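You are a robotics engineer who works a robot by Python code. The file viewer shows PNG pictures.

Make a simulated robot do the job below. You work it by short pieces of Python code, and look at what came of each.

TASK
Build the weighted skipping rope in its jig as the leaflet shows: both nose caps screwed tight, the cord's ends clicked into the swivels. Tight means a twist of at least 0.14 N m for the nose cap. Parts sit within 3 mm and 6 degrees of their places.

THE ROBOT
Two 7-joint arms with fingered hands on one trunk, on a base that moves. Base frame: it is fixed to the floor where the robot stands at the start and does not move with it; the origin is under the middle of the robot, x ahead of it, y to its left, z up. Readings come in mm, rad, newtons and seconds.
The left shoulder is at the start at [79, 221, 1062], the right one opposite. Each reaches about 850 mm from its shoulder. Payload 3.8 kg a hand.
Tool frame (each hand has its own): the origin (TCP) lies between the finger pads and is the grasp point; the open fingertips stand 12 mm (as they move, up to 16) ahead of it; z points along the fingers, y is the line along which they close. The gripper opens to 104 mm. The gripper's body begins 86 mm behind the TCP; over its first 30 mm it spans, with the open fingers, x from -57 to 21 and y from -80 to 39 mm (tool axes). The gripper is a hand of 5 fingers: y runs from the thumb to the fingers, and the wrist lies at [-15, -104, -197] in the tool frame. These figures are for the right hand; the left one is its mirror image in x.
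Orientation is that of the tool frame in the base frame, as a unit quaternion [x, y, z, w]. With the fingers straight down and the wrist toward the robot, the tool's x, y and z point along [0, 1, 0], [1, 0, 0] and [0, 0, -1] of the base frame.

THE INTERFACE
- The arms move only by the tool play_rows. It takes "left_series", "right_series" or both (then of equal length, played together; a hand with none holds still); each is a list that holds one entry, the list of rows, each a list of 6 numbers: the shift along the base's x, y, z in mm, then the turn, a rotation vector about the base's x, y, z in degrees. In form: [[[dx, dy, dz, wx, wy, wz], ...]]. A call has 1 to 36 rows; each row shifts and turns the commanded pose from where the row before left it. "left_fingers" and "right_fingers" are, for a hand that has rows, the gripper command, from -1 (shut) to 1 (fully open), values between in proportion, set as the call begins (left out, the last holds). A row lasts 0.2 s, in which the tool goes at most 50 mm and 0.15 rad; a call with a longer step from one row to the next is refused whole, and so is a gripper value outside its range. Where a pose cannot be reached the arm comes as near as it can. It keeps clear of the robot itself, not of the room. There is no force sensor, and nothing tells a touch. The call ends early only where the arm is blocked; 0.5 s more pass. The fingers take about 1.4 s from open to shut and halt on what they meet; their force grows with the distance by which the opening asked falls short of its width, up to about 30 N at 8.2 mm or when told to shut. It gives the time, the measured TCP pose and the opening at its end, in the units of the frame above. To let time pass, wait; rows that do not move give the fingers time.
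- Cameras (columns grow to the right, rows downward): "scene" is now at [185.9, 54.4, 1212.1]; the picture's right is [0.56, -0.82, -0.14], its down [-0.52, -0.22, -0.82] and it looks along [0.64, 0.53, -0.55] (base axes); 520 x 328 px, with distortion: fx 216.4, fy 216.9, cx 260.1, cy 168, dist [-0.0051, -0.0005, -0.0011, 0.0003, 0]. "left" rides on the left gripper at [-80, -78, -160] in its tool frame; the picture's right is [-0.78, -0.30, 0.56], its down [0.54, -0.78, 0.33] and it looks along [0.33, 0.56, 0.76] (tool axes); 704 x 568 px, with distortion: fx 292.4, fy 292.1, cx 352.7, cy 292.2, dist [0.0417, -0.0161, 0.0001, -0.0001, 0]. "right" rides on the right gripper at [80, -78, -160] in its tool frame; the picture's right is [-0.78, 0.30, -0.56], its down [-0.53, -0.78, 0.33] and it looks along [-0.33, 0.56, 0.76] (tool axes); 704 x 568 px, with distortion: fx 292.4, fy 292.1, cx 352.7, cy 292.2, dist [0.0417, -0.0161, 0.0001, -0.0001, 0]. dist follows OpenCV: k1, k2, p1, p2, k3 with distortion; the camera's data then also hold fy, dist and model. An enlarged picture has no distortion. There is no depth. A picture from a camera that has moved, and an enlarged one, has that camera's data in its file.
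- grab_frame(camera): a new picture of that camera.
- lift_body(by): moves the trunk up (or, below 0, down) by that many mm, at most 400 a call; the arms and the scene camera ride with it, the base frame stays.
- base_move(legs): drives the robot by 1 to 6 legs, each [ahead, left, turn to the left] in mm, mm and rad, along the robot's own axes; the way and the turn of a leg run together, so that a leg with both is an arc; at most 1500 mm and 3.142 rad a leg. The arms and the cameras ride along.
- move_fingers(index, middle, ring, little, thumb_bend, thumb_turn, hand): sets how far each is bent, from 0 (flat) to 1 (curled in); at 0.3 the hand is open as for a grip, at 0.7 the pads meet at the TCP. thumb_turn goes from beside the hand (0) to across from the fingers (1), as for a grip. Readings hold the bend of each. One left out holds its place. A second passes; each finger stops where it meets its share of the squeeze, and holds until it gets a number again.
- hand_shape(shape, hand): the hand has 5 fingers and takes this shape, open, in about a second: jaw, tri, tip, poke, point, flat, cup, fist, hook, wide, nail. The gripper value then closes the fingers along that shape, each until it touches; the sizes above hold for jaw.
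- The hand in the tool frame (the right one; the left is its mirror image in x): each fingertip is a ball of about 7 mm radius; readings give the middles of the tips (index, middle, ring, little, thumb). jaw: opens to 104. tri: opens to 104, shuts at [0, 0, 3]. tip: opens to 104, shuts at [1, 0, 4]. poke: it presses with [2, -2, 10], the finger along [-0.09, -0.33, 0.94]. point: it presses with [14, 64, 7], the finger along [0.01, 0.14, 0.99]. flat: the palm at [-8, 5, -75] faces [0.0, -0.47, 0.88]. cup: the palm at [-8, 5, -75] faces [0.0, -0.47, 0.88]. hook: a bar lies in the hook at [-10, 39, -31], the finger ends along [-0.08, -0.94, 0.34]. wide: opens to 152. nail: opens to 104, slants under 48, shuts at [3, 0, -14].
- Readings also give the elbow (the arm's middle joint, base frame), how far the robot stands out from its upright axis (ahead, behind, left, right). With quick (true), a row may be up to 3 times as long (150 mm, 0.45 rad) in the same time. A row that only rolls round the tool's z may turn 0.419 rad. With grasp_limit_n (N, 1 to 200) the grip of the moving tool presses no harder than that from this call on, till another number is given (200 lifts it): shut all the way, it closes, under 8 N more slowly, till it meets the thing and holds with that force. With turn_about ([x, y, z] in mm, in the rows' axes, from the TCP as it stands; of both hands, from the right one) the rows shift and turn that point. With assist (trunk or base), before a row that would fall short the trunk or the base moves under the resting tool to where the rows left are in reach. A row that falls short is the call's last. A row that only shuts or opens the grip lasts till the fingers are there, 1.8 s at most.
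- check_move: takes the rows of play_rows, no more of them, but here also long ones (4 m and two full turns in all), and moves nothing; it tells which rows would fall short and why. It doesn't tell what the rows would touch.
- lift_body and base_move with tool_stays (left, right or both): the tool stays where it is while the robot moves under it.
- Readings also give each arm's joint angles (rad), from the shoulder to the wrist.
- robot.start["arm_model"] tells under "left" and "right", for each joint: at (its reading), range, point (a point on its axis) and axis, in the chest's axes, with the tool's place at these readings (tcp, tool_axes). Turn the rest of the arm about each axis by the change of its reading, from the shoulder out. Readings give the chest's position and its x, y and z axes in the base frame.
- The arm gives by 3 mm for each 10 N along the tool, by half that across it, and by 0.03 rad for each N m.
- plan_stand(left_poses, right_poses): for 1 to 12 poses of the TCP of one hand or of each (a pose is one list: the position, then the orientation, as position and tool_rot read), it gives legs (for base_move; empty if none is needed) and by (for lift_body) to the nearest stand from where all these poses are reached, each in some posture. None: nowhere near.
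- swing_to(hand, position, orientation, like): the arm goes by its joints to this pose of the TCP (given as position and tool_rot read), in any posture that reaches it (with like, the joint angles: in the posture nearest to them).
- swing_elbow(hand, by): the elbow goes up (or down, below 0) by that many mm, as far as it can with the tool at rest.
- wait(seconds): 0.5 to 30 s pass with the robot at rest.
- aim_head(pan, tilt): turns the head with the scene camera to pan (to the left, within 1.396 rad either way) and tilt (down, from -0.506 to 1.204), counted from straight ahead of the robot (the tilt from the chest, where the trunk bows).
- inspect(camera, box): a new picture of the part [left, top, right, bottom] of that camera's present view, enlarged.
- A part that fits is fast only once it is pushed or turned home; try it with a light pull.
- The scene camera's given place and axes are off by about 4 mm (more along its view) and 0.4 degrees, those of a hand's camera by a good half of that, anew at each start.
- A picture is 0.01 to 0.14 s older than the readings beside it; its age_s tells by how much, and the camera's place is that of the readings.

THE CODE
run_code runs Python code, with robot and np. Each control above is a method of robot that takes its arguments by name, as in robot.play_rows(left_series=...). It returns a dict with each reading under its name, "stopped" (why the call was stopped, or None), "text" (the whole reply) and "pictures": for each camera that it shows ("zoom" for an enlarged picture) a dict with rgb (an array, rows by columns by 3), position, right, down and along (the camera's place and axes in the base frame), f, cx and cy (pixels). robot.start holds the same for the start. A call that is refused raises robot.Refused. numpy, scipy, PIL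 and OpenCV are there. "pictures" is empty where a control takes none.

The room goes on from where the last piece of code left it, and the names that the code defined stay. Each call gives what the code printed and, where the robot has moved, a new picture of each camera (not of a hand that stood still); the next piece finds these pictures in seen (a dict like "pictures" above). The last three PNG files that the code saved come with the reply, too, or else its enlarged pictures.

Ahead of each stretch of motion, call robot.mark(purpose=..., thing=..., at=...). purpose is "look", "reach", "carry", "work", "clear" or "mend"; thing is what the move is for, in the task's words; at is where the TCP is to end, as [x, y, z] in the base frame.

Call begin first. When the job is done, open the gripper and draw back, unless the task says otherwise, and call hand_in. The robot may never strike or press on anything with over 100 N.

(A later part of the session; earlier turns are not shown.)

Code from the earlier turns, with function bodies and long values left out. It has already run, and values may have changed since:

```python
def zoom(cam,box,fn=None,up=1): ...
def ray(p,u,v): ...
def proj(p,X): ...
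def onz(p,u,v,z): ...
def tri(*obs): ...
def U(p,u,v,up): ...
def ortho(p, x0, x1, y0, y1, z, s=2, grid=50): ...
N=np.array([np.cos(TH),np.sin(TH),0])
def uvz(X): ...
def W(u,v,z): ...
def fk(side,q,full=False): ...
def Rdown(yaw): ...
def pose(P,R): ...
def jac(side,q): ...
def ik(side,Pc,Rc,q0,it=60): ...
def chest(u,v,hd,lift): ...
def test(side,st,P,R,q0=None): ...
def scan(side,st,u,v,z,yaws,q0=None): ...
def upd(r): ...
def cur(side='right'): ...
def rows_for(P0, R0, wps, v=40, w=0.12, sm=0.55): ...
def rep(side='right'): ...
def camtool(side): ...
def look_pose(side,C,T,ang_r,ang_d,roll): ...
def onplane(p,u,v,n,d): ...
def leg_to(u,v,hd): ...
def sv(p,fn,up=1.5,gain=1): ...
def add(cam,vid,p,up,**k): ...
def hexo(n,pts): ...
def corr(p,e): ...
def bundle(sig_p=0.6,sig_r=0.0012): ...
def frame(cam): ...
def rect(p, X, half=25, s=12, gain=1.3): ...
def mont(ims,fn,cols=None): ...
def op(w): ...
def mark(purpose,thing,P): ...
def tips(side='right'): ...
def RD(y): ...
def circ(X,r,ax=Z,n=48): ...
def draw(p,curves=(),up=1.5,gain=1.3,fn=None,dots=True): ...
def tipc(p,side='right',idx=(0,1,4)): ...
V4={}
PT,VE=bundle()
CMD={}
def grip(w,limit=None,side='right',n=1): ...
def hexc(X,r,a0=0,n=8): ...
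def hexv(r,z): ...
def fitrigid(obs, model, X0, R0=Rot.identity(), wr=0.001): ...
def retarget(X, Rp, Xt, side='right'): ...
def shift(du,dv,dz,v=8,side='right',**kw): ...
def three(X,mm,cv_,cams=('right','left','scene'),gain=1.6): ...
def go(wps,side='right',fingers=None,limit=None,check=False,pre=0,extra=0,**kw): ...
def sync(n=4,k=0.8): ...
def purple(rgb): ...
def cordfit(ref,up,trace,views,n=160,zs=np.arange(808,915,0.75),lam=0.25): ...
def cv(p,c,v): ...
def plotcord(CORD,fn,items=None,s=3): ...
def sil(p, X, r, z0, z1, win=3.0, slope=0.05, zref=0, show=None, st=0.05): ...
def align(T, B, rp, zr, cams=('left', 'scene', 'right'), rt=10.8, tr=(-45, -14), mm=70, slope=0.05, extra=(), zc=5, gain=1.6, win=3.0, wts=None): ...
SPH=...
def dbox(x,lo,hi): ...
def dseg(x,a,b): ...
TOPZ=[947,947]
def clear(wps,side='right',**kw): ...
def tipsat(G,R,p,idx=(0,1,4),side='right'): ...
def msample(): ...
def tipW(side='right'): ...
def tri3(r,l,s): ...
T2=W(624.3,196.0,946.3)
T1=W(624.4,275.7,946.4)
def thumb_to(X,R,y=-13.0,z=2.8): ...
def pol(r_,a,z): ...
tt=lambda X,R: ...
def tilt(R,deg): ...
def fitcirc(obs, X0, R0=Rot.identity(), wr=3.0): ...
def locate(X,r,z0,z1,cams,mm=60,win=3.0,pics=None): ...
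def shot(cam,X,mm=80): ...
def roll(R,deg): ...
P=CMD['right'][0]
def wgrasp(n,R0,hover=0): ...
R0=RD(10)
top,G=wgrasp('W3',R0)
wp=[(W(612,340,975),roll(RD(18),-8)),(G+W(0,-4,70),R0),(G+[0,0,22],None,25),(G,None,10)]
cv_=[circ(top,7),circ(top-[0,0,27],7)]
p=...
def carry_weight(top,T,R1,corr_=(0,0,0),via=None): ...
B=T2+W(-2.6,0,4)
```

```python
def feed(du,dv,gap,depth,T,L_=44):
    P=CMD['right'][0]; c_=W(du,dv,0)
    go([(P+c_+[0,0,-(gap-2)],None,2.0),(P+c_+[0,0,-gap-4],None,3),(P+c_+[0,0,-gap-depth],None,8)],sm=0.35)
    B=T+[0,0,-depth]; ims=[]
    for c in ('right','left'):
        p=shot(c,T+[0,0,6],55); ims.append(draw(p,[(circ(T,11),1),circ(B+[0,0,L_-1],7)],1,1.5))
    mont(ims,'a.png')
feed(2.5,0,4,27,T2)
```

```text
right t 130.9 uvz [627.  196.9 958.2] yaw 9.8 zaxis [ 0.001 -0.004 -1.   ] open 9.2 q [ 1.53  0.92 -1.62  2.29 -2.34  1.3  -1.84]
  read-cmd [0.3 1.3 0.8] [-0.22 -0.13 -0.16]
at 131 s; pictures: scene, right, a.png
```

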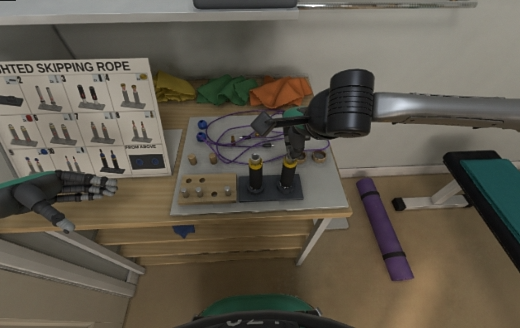

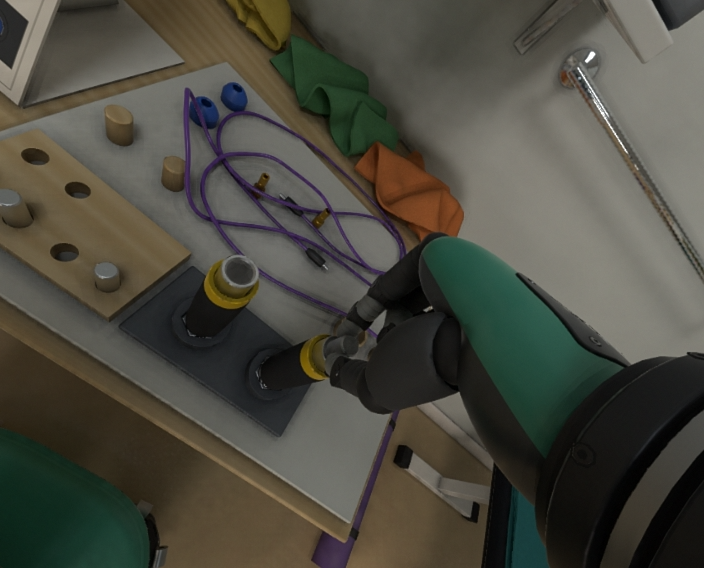

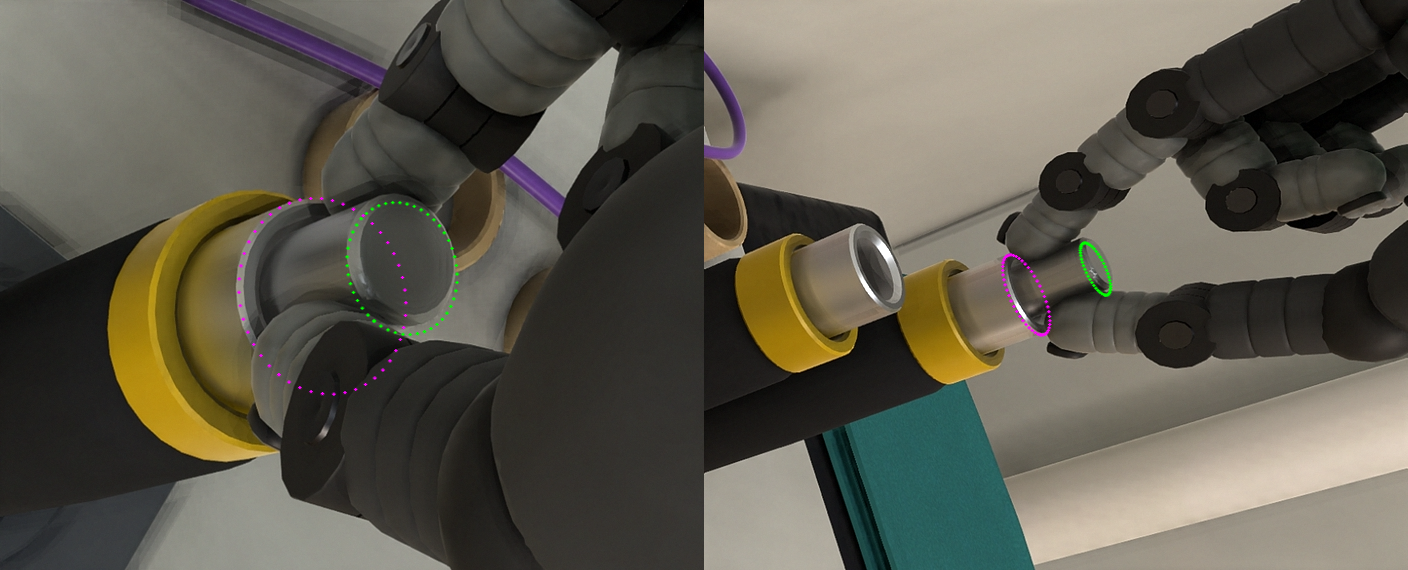

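```python
def wgrasp(n,R0):
    top=PT[n].copy(); top[2]=852.6; G=top-[0,0,7.5]-R0.apply([0.4,-1.3,3.3]); return top,G
def release_and_reach(n,R0,Tprev):
    P=CMD['right'][0]; mark('clear','weight',P+[0,0,24])
    go([(P+[0,0,24],None,14)],fingers=op(24),pre=3); sync(); msample()
    ims=[draw(shot('right',Tprev,50),[],1,1.4)]
    top,G=wgrasp(n,R0); Gu=uvz(G)
    wp=[(W(614,max(Gu[1]-50,335),980),None),(G+W(0,-3,70),R0),(G+[0,0,22],None,25),(G,None,10)]
    clear(wp); mark('reach','weight',G); go(wp); tips(); msample()
    cv_=[circ(top,7),circ(top-[0,0,27],7)]
    for c in ('right','left'):
        p=shot(c,top-[0,0,5],60); V4[c]=p; ims.append(draw(p,cv_+tipc(p,idx=(0,4)),1,1.3))
    mont(ims,'a.png',2); return top
top=release_and_reach('W2',RD(14),T2)
```

```text
right t 133.6 uvz [627.4 197.1 983.5] yaw 9.8 zaxis [ 0.003 -0.006 -1.   ] open 22.1 q [ 1.57  0.92 -1.58  2.3  -2.27  1.34 -1.86]
  read-cmd [0.7 1.5 2.1] [-0.29 -0.22 -0.16]
sync [-0.2  0.3  0.6] [-0.19 -0.12 -0.13]
clearance {'shelf': 204, 'tray': 219, 'leaflet': 97, 'handles': 43, 'other': 76, 'mat': 63}
right t 136.2 uvz [603.8 420.5 848.3] yaw 13.8 zaxis [-0.004 -0.001 -1.   ] open 22.1 q [ 1.39  0.11 -1.8   1.74 -2.54  1.33 -1.55]
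  read-cmd [-2.2  0.9 -0.1] [-0.14  0.22 -0.18]
tip 22.1 [[0.3, 18.7, 3.7], [-8.7, -3.5, -47.5], [-24.6, -6.7, -55.0], [-37.3, -7.7, -61.9], [0.5, -19.8, 2.9]] [0.6, 0.93, 0.95, 0.97, 0.61, 1.0]
at 136 s; pictures: scene, right, a.png
```

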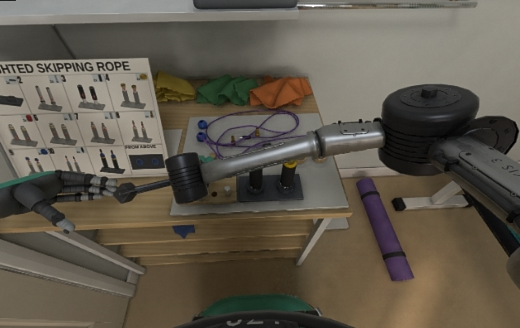

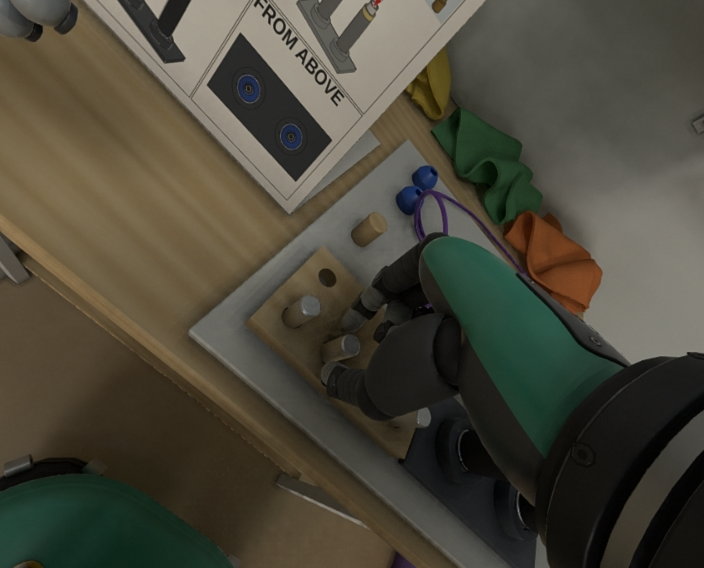

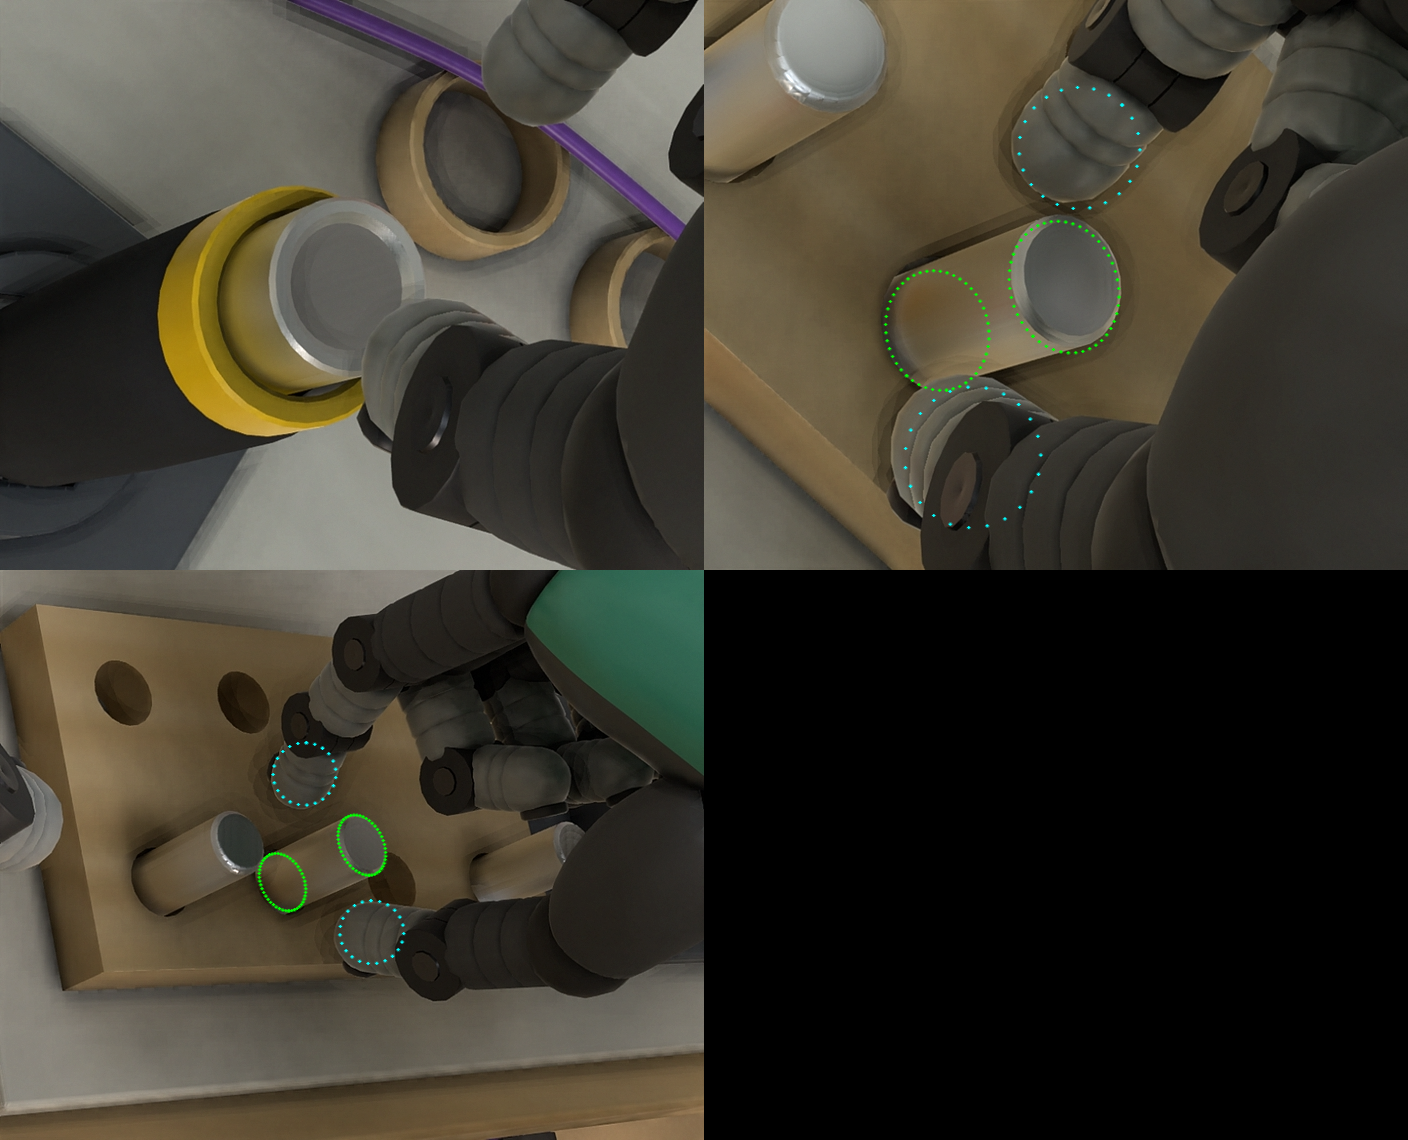

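```python
def carry_weight(top,T,R1,corr_=(0,0,0)):
    P0,R0=CMD['right']
    off=R0.inv().apply(top-[0,0,44.1]-P0)+corr_; H=T+[0,0,3.5]-R1.apply(off)
    mark('carry','weight',H-[0,0,31])
    Pu=uvz(P0); Hu=uvz(H)
    wp=[(P0+[0,0,20],None,12),(P0+[0,0,60],None,30),(W(Pu[0]+4,max(Pu[1]-25,340),Hu[2]+8),None),(H+W(0,40,18),R1),(H+[0,0,9],R1,30),(H,None,9)]
    clear(wp); go(wp); tips(); msample()
    p=shot('left',T+[0,0,14],60); e,o,_,_=sil(p,T,11,-11,-2,slope=0,win=2); e,o2,s2,r2=sil(p,T+[0,0,3.5],7,3,26,slope=0.09,win=4)
    print('left: target %.2f part %.2f lean %.1f r %.2f -> %.2f'%(o,o2,np.degrees(s2),r2,o2-o))
    B=T+[0,0,3.5]+N*o2/(e@N)
    three(T+[0,0,12],55,[(circ(T,11),1),circ(B+[0,0,1],7),circ(B+[0,0,43]+N*43*s2,7)],gain=1.5)
grip(8); carry_weight(top,T1,RD(14),(0,-0.5,0))
```

```text
right t 137.3 uvz [603.6 420.4 848.4] yaw 13.8 zaxis [-0.004 -0.001 -1.   ] open 11.1 q [ 1.39  0.11 -1.8   1.74 -2.54  1.33 -1.55]
tip 11.1 [[0.9, 11.3, 4.5], [-9.7, -3.4, -50.3], [-24.3, -7.2, -59.2], [-36.2, -7.7, -65.9], [-0.3, -12.5, 1.8]] [0.67, 0.95, 0.98, 0.99, 0.65, 1.0]
clearance {'shelf': 200, 'tray': 214, 'leaflet': 98, 'handles': 57, 'other': 77, 'mat': 65}
right t 139.9 uvz [623.4 274.6 990.1] yaw 13.8 zaxis [-0.004  0.001 -1.   ] open 9.8 q [ 1.56  0.66 -1.55  2.19 -2.27  1.41 -1.81]
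  read-cmd [-2.8 -1.2  0.3] [ 0.02  0.26 -0.18]
tip 9.8 [[0.9, 11.3, 4.5], [-7.7, -2.4, -58.1], [-25.2, -5.7, -65.7], [-37.5, -5.1, -70.7], [0.5, -12.7, 3.0]] [0.66, 1.0, 1.0, 1.0, 0.65, 1.0]
left: target -0.05 part -2.25 lean 3.4 r 6.95 -> -2.20
at 140 s; pictures: scene, right, a.png, b.png, c.png
```

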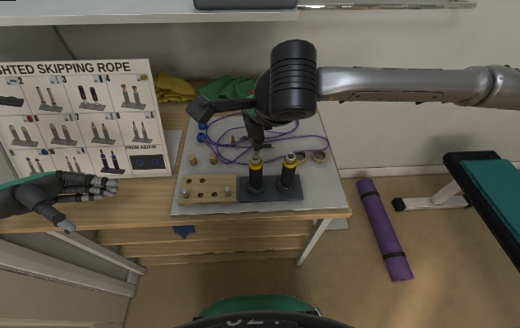

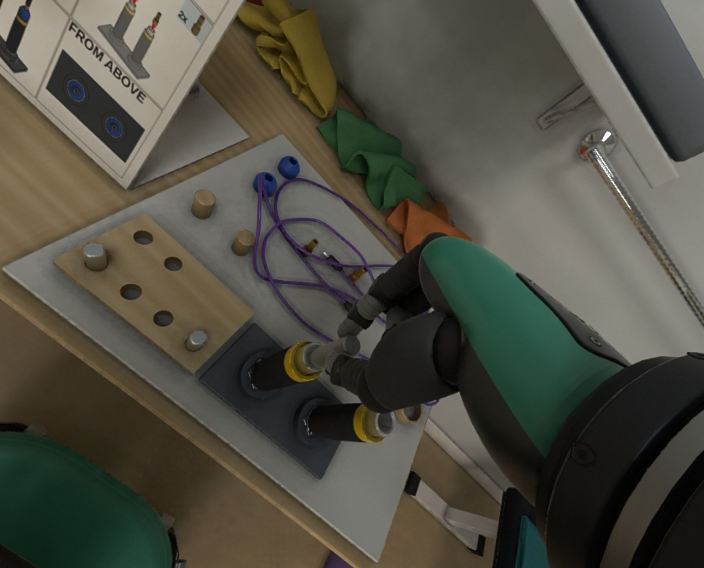

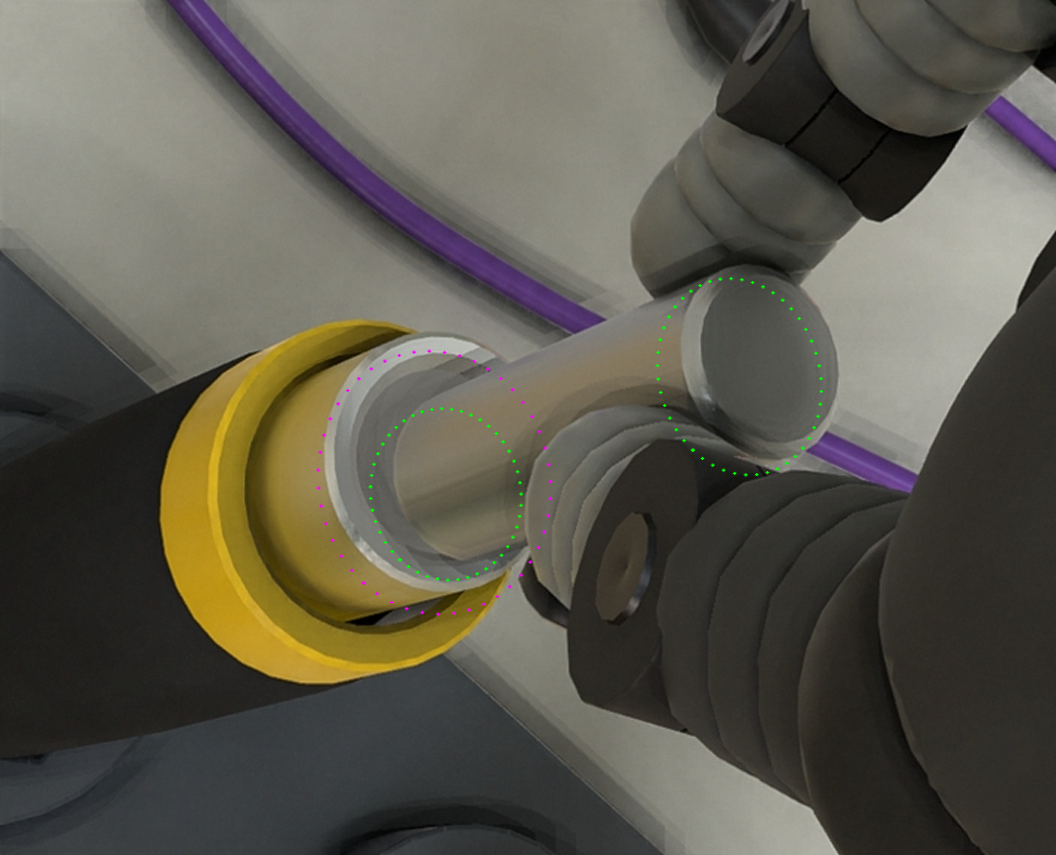

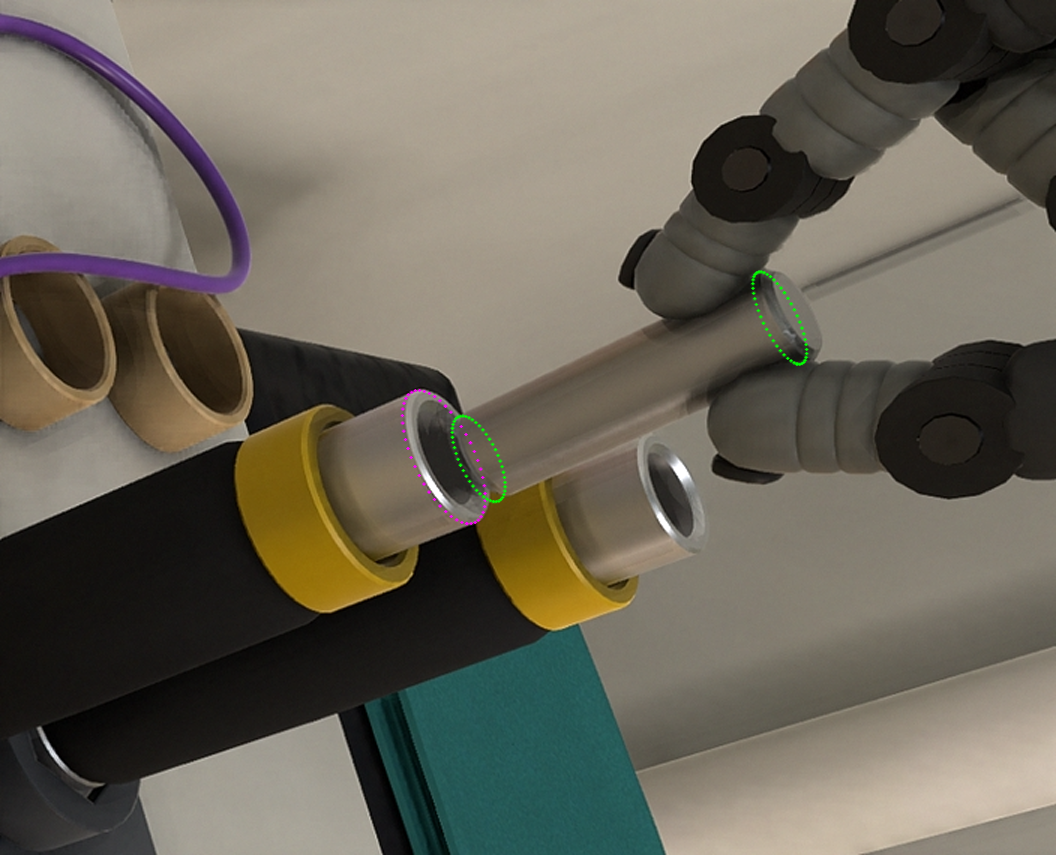

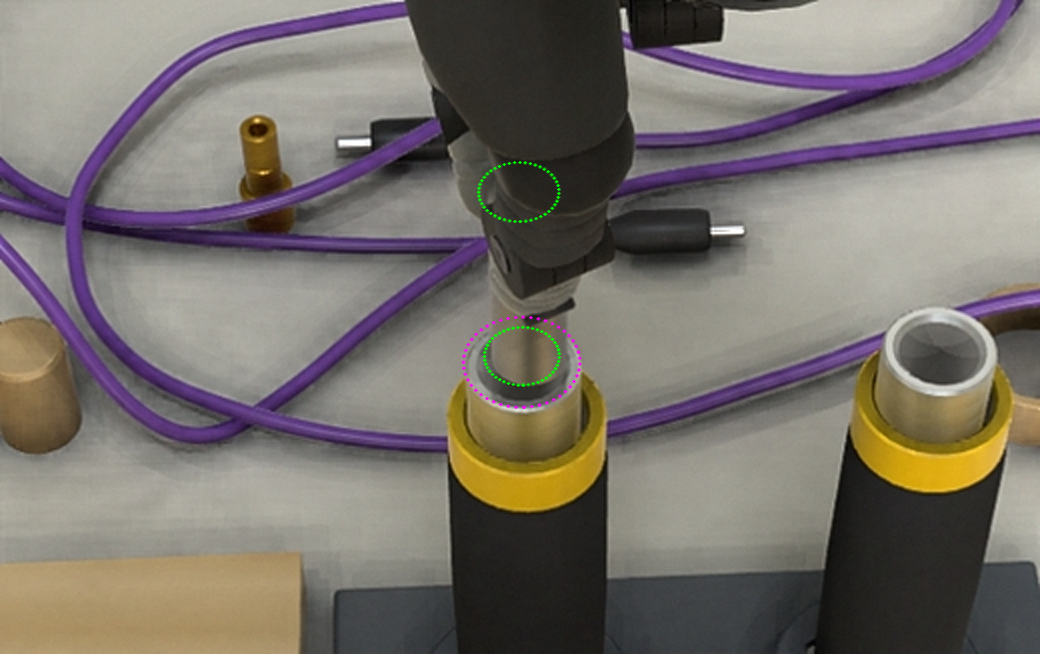

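```python
def feed(du,dv,gap,depth,T,L_=44,lean=(0,0)):
    P=CMD['right'][0]; c_=W(du,dv,0); l_=-W(*np.radians(lean),0)
    go([(P+c_+[0,0,-(gap-2)],None,2.0),(P+c_+l_*4+[0,0,-gap-4],None,3),(P+c_+l_*(depth+6)+[0,0,-gap-depth],None,8)],sm=0.35)
    B=T+[0,0,-depth]; ims=[]
    for c in ('right','left'):
        p=shot(c,T+[0,0,6],55); ims.append(draw(p,[(circ(T,11),1),circ(B+[0,0,L_-1],7)],1,1.5))
    mont(ims,'a.png')
feed(2.0,0.7,4.8,27,T1,lean=(3.2,0))
```

```text
right t 141.8 uvz [626.4 277.2 958.5] yaw 13.8 zaxis [-0.004 -0.001 -1.   ] open 9.8 q [ 1.51  0.65 -1.6   2.16 -2.35  1.37 -1.79]
  read-cmd [0.  0.7 0.5] [-0.14  0.22 -0.18]
at 142 s; pictures: scene, right, a.png
```

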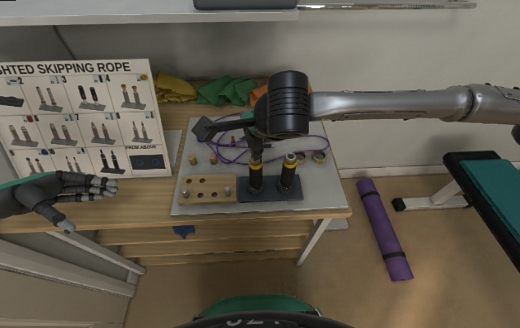

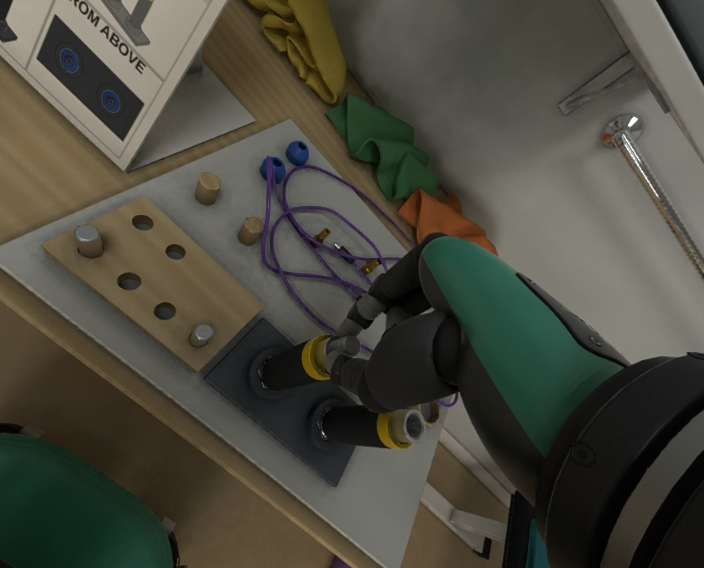

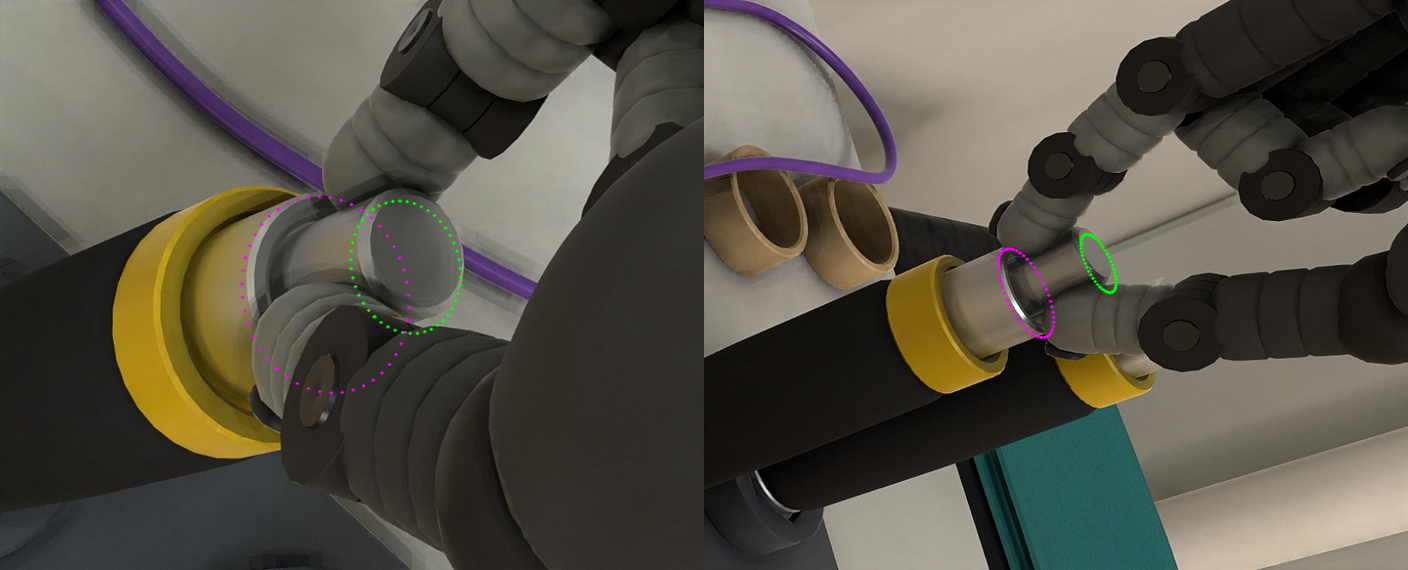

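```python
top=release_and_reach('W1',RD(20),T1)
```

```text
right t 144.5 uvz [627.4 276.7 981.4] yaw 13.7 zaxis [-0.003 -0.003 -1.   ] open 22.9 q [ 1.55  0.65 -1.56  2.18 -2.29  1.4  -1.81]
  read-cmd [ 1.   0.2 -0.6] [-0.2   0.12 -0.34]
sync [-0.8  0.1  0. ] [-0.09  0.16 -0.18]
clearance {'shelf': 203, 'tray': 219, 'leaflet': 73, 'handles': 45, 'other': 52, 'mat': 63}
right t 147.3 uvz [606.3 457.1 847. ] yaw 20.3 zaxis [ 0.001  0.007 -1.   ] open 22.9 q [ 1.37  0.03 -1.78  1.64 -2.53  1.26 -1.66]
  read-cmd [ 0.4  1.5 -1.4] [0.41 0.04 0.28]
tip 22.9 [[0.0, 18.6, 3.7], [-8.7, -4.3, -47.1], [-24.6, -7.6, -55.4], [-36.2, -7.4, -61.9], [-0.2, -20.0, 2.7]] [0.59, 0.93, 0.95, 0.96, 0.61, 1.0]
at 147 s; pictures: scene, right, a.png
```

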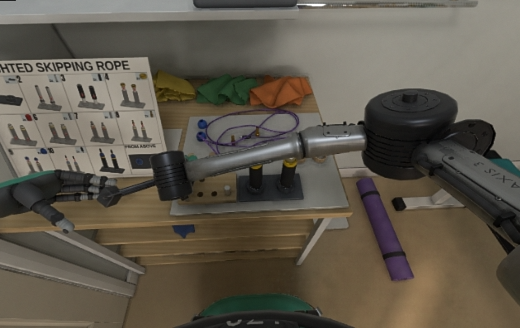

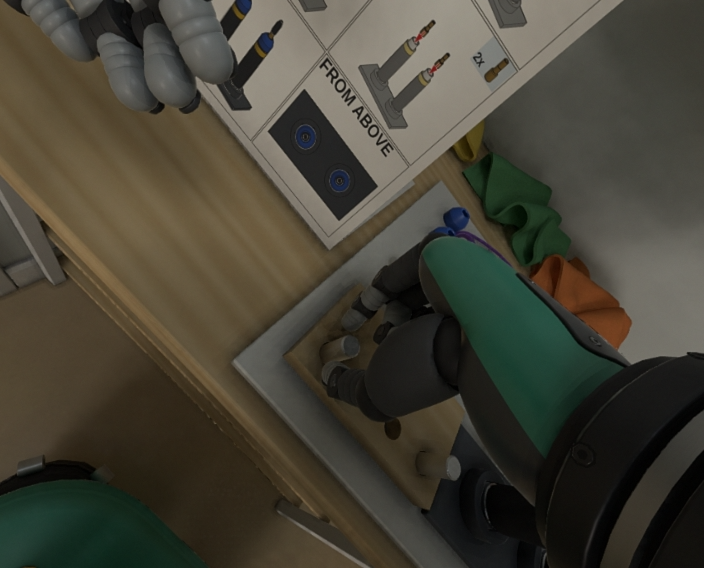

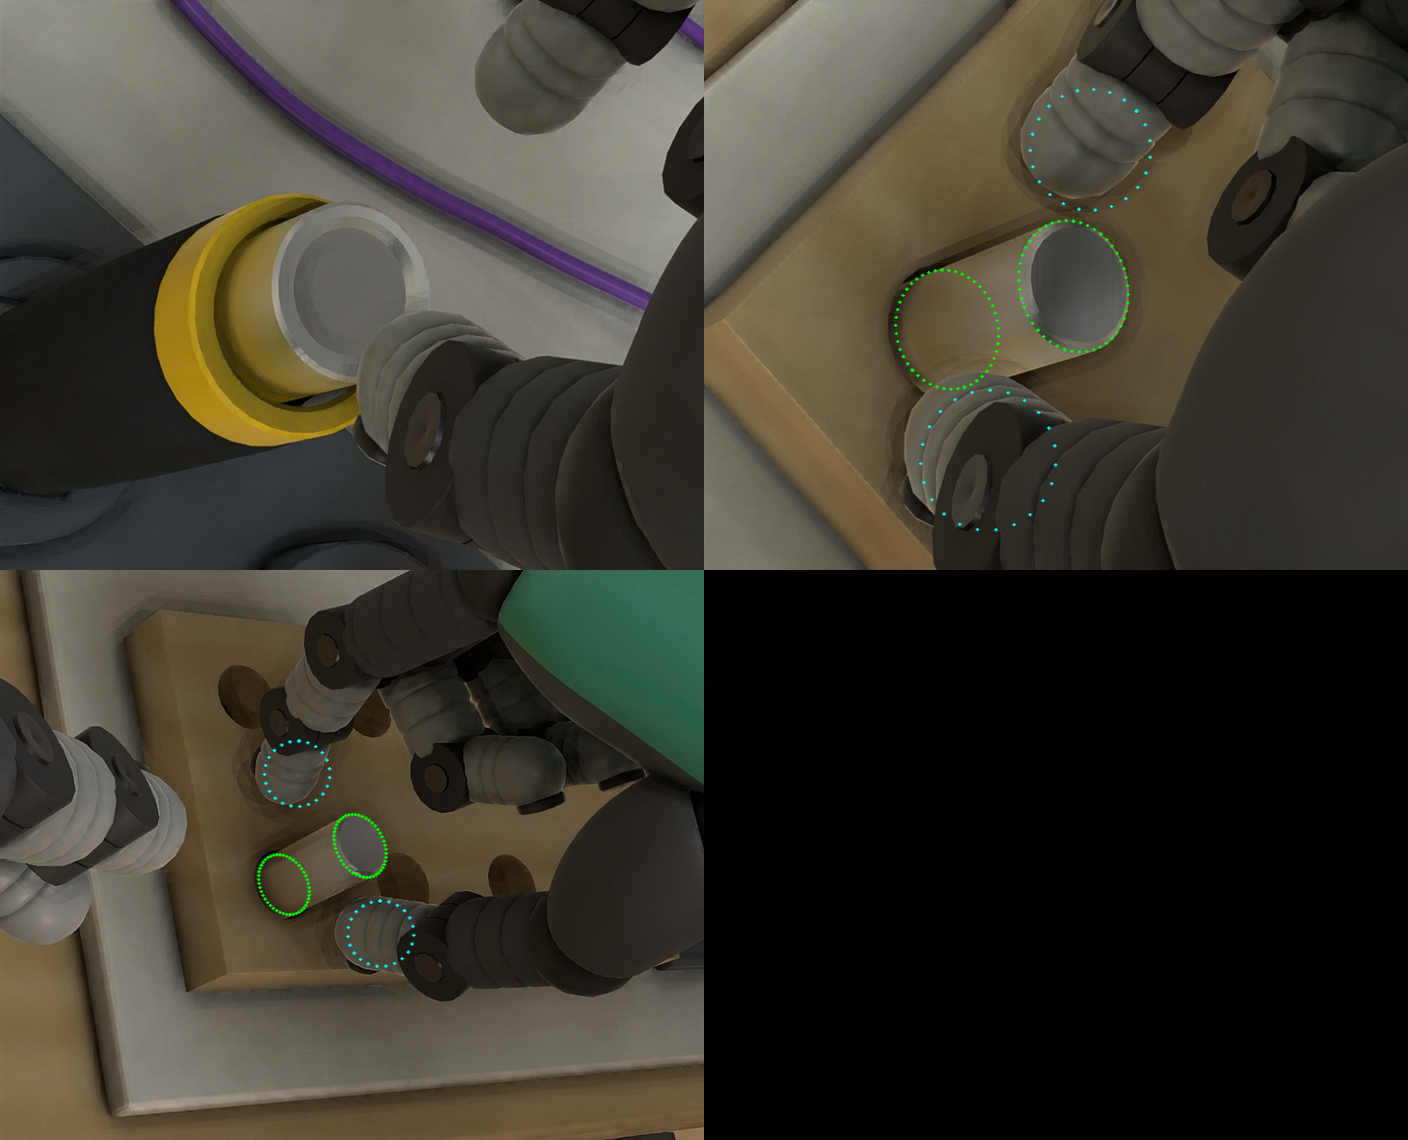

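```python
grip(8); carry_weight(top,T2,RD(10),(-0.3,-1.8,-0.8))
```

```text
right t 148.6 uvz [606.3 457.1 846.9] yaw 20.3 zaxis [ 0.001  0.007 -1.   ] open 11.9 q [ 1.37  0.03 -1.78  1.64 -2.54  1.26 -1.66]
tip 11.9 [[0.8, 11.4, 3.3], [-8.3, -4.0, -51.7], [-24.9, -7.8, -60.9], [-35.3, -7.5, -66.5], [0.4, -11.1, 2.5]] [0.68, 0.96, 0.98, 0.99, 0.65, 1.0]
clearance {'shelf': 199, 'tray': 213, 'leaflet': 74, 'handles': 57, 'other': 52, 'mat': 65}
right t 151.9 uvz [628.2 196.9 987.5] yaw 10.4 zaxis [ 0.003 -0.    -1.   ] open 10.8 q [ 1.55  0.93 -1.54  2.3  -2.26  1.34 -1.89]
  read-cmd [ 0.8  0.5 -1.4] [ 0.03 -0.16  0.41]
tip 10.8 [[1.3, 11.0, 3.5], [-9.4, -2.5, -58.9], [-25.7, -4.0, -64.6], [-37.9, -6.2, -69.8], [3.1, -13.6, 2.9]] [0.66, 1.0, 1.0, 1.0, 0.65, 1.0]
left: target 0.40 part 2.90 lean 3.4 r 6.30 -> 2.50
at 152 s; pictures: scene, right, a.png, b.png, c.png
```

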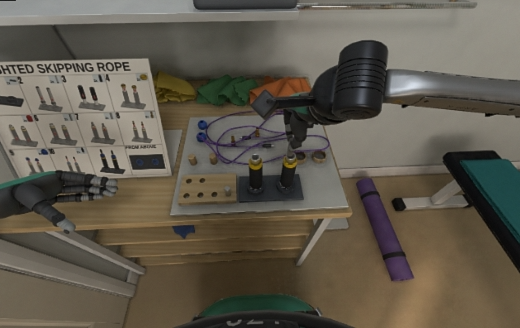

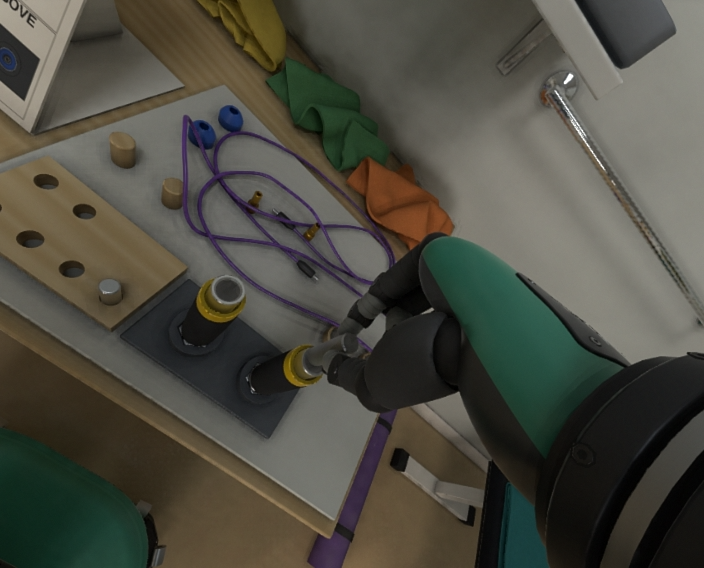

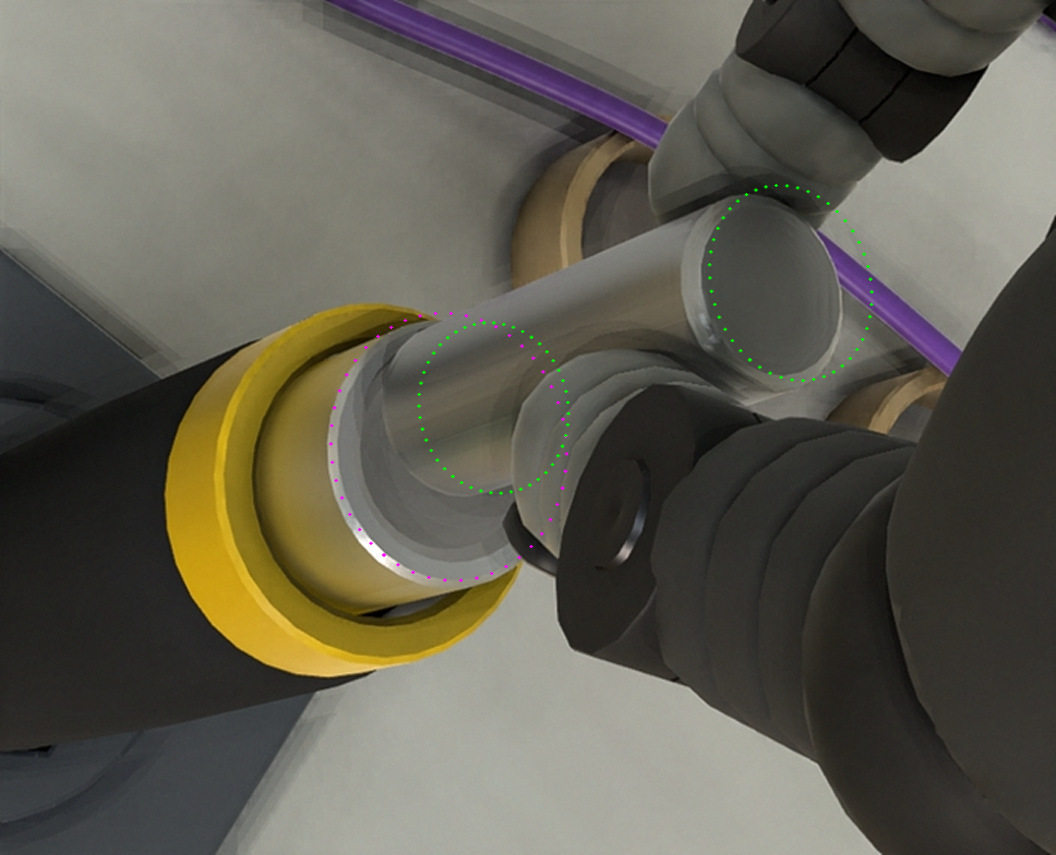

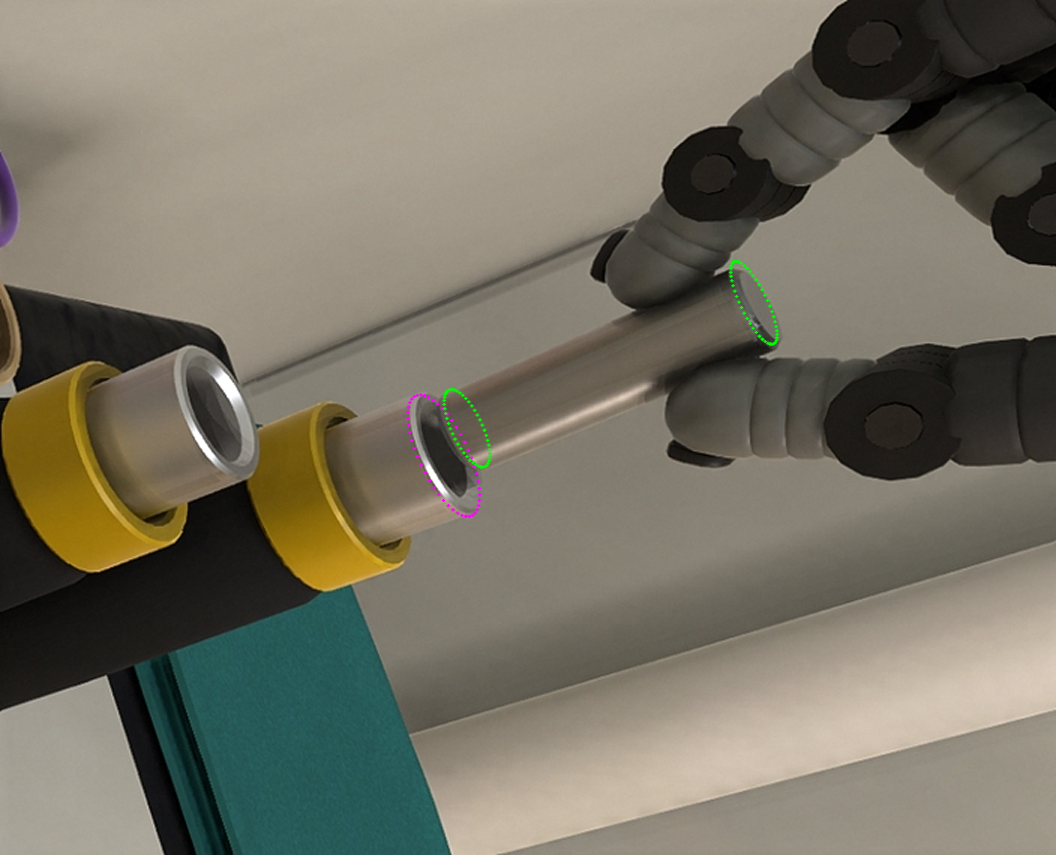

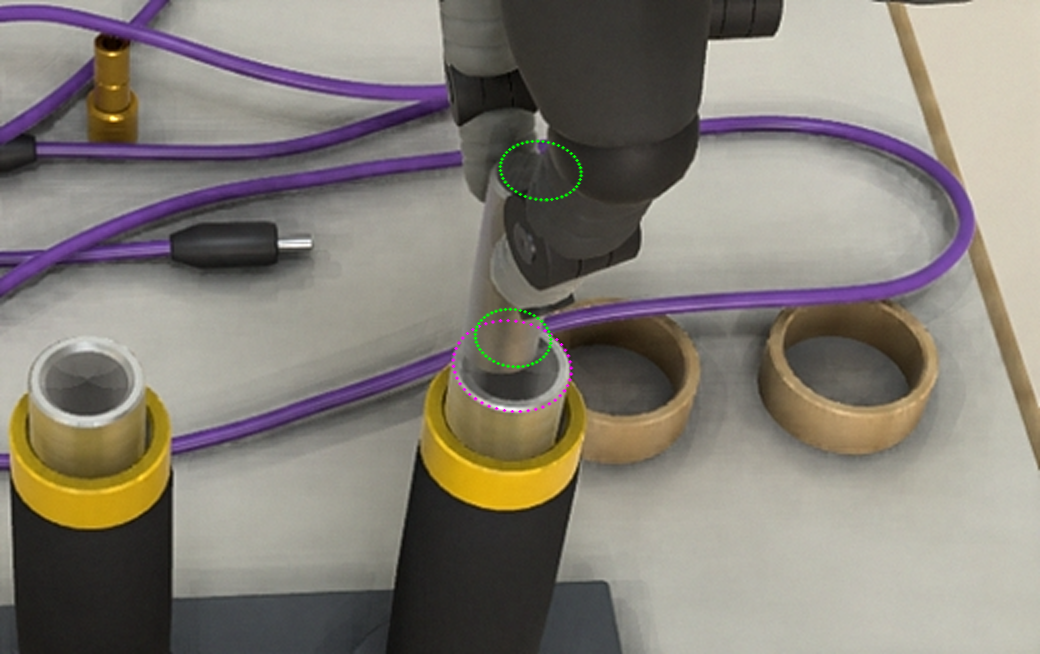

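```python
import inspect as _i
print(CMD['right'][0], uvz(CMD['right'][0]))
print(TOPZ)
print({k:np.round(uvz(v),1) for k,v in PT.items()})
```

```text
[567.10146295 332.53269194 988.9       ] [627.4 196.4 988.9]
[947, 947]
{'Bbl': array([669.5, 474.9, 824.9]), 'Bbr': array([669.2, 327.8, 825.4]), 'Bfl': array([584.7, 475.1, 824.5]), 'Bfr': array([584.2, 327.1, 824.6]), 'C1': array([878.2, 444.3, 831.6]), 'C2': array([820.5, 441.3, 831.7]), 'E1p': array([812.8, 319.3, 816.6]), 'E2p': array([777.6, 211.4, 815. ]), 'H1': array([649.5, 455.7, 825.4]), 'H2': array([649.6, 419.6, 825.3]), 'J1a': array([642.6, 276.1, 831.8]), 'J1b': array([633.7, 260.1, 831.7]), 'J1c': array([615.4, 260. , 831.6]), 'J1d': array([606.2, 275.3, 831.4]), 'J1e': array([615.3, 291.1, 831.1]), 'J1f': array([633.7, 291.6, 831.8]), 'J2a': array([642.9, 195.6, 831.3]), 'J2b': array([633.6, 179.7, 831.3]), 'J2c': array([615.5, 179.6, 831.4]), 'J2d': array([606.2, 195.5, 831.5]), 'J2e': array([615.4, 211.3, 831.2]), 'J2f': array([633.7, 211.3, 831.3]), 'P1': array([852. , 195.8, 822.1]), 'P2': array([575.1, 437.2, 823. ]), 'R1': array([830.4, 126.6, 821. ]), 'R2': array([809.8, 380.6, 822.4]), 'S1': array([724.2, 455.8, 896.9]), 'S2': array([724. , 396.2, 897. ]), 'TA': array([724.4, 141.1, 938.5]), 'TB': array([724.4,  81. , 938.8]), 'V1': array([822.1, 262.1, 844.9]), 'V2': array([790.8, 338.6, 844.8]), 'W1': array([604.5, 455.5, 852.7]), 'W2': array([604.6, 419.6, 852.5]), 'W3': array([604.8, 383.6, 852.5]), 'W4': array([604.7, 347.6, 852.8]), 'J1': array([624.5, 275.7, 831.6]), 'J2': array([624.6, 195.5, 831.3])}
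at 152 s; pictures: none, as the robot has not moved
```

```python
mark('carry','weight',CMD['right'][0]+W(-2.1,-1.7,-30.5))
feed(-2.1,-1.7,3.5,27,T2,lean=(3,0))
```

```text
right t 154.0 uvz [623.9 194.3 958.4] yaw 10.4 zaxis [ 0.  0. -1.] open 10.9 q [ 1.49  0.94 -1.58  2.3  -2.35  1.3  -1.87]
  read-cmd [ 0.4 -0.4  0. ] [0.   0.   0.41]
at 154 s; pictures: scene, right, a.png
```

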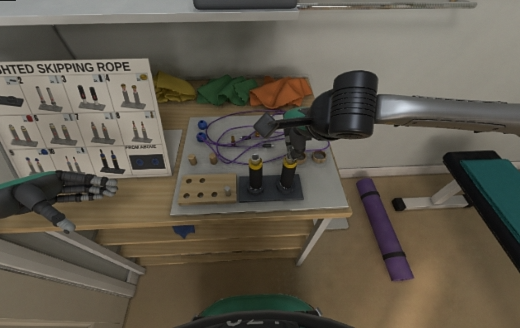

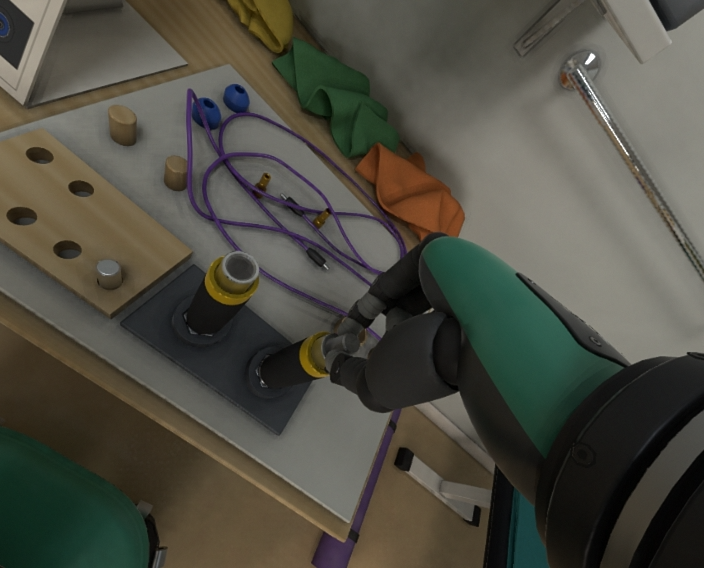

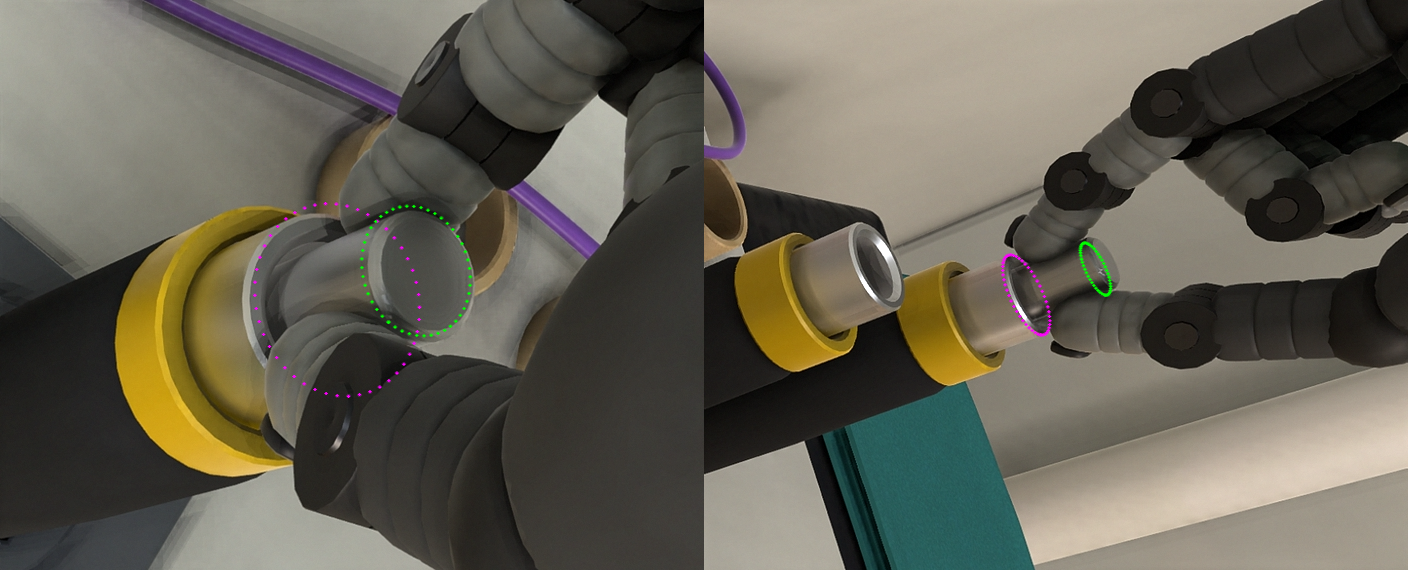

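```python
sv=CMD['right']
for yaw,rl in [(10,0),(15,-12),(25,-12),(35,-12),(20,-18),(35,0),(45,0)]:
    R0=roll(RD(yaw),rl); top,G=wgrasp('W4',R0); Gu=uvz(G)
    CMD['right']=(sv[0]+[0,0,24],sv[1])
    wp=[(W(614,max(Gu[1]-50,335),980),None),(G+W(0,-3,70),R0),(G+[0,0,22],None,25),(G,None,10)]
    print(yaw,rl,end=' '); clear(wp)
CMD['right']=sv
print(SPH)
```

```text
10 0 clearance {'shelf': 206, 'tray': 222, 'leaflet': 158, 'handles': -5, 'other': 137, 'mat': 63}
15 -12 clearance {'shelf': 206, 'tray': 222, 'leaflet': 148, 'handles': 8, 'other': 110, 'mat': 62}
25 -12 clearance {'shelf': 206, 'tray': 222, 'leaflet': 145, 'handles': 13, 'other': 127, 'mat': 62}
35 -12 clearance {'shelf': 206, 'tray': 222, 'leaflet': 143, 'handles': 18, 'other': 147, 'mat': 62}
20 -18 clearance {'shelf': 206, 'tray': 222, 'leaflet': 143, 'handles': 16, 'other': 104, 'mat': 61}
35 0 clearance {'shelf': 206, 'tray': 222, 'leaflet': 148, 'handles': -5, 'other': 168, 'mat': 63}
45 0 clearance {'shelf': 206, 'tray': 222, 'leaflet': 146, 'handles': -9, 'other': 162, 'mat': 63}
[((80, -78, -160), 30), ((40, -90, -175), 25), ((-15, -104, -197), 62), ((-15, -70, -150), 52), ((-15, -25, -110), 45), ((-15, 15, -85), 38), ((-40, 15, -45), 22), ((0, 35, -45), 22), ((0, -40, -50), 22)]
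at 154 s; pictures: none, as the robot has not moved
```

```python
R4=roll(RD(20),-15)
top=release_and_reach('W4',R4,T2)
```

```text
right t 156.8 uvz [624.  194.3 981.1] yaw 10.4 zaxis [ 0.  0. -1.] open 23.5 q [ 1.53  0.94 -1.54  2.31 -2.28  1.34 -1.88]
  read-cmd [ 0.5 -0.4 -1.3] [0.   0.   0.41]
sync [ 0.4  0.2 -0.8] [ 0.09 -0.02  0.3 ]
clearance {'shelf': 206, 'tray': 222, 'leaflet': 145, 'handles': 13, 'other': 111, 'mat': 61}
right t 159.5 uvz [605.8 347.8 848.3] yaw 19.6 zaxis [ 0.084 -0.24  -0.967] open 23.5 q [ 1.43  0.21 -1.86  1.87 -2.57  1.46 -1.72]
  read-cmd [ 0.  -0.6 -0.1] [ 0.2   0.22 -0.38]
tip 23.5 [[0.4, 18.9, 4.3], [-7.7, -3.7, -48.3], [-24.8, -6.9, -54.6], [-36.4, -9.7, -62.8], [0.5, -19.9, 2.3]] [0.6, 0.93, 0.95, 0.96, 0.61, 1.0]
at 160 s; pictures: scene, right, a.png
```

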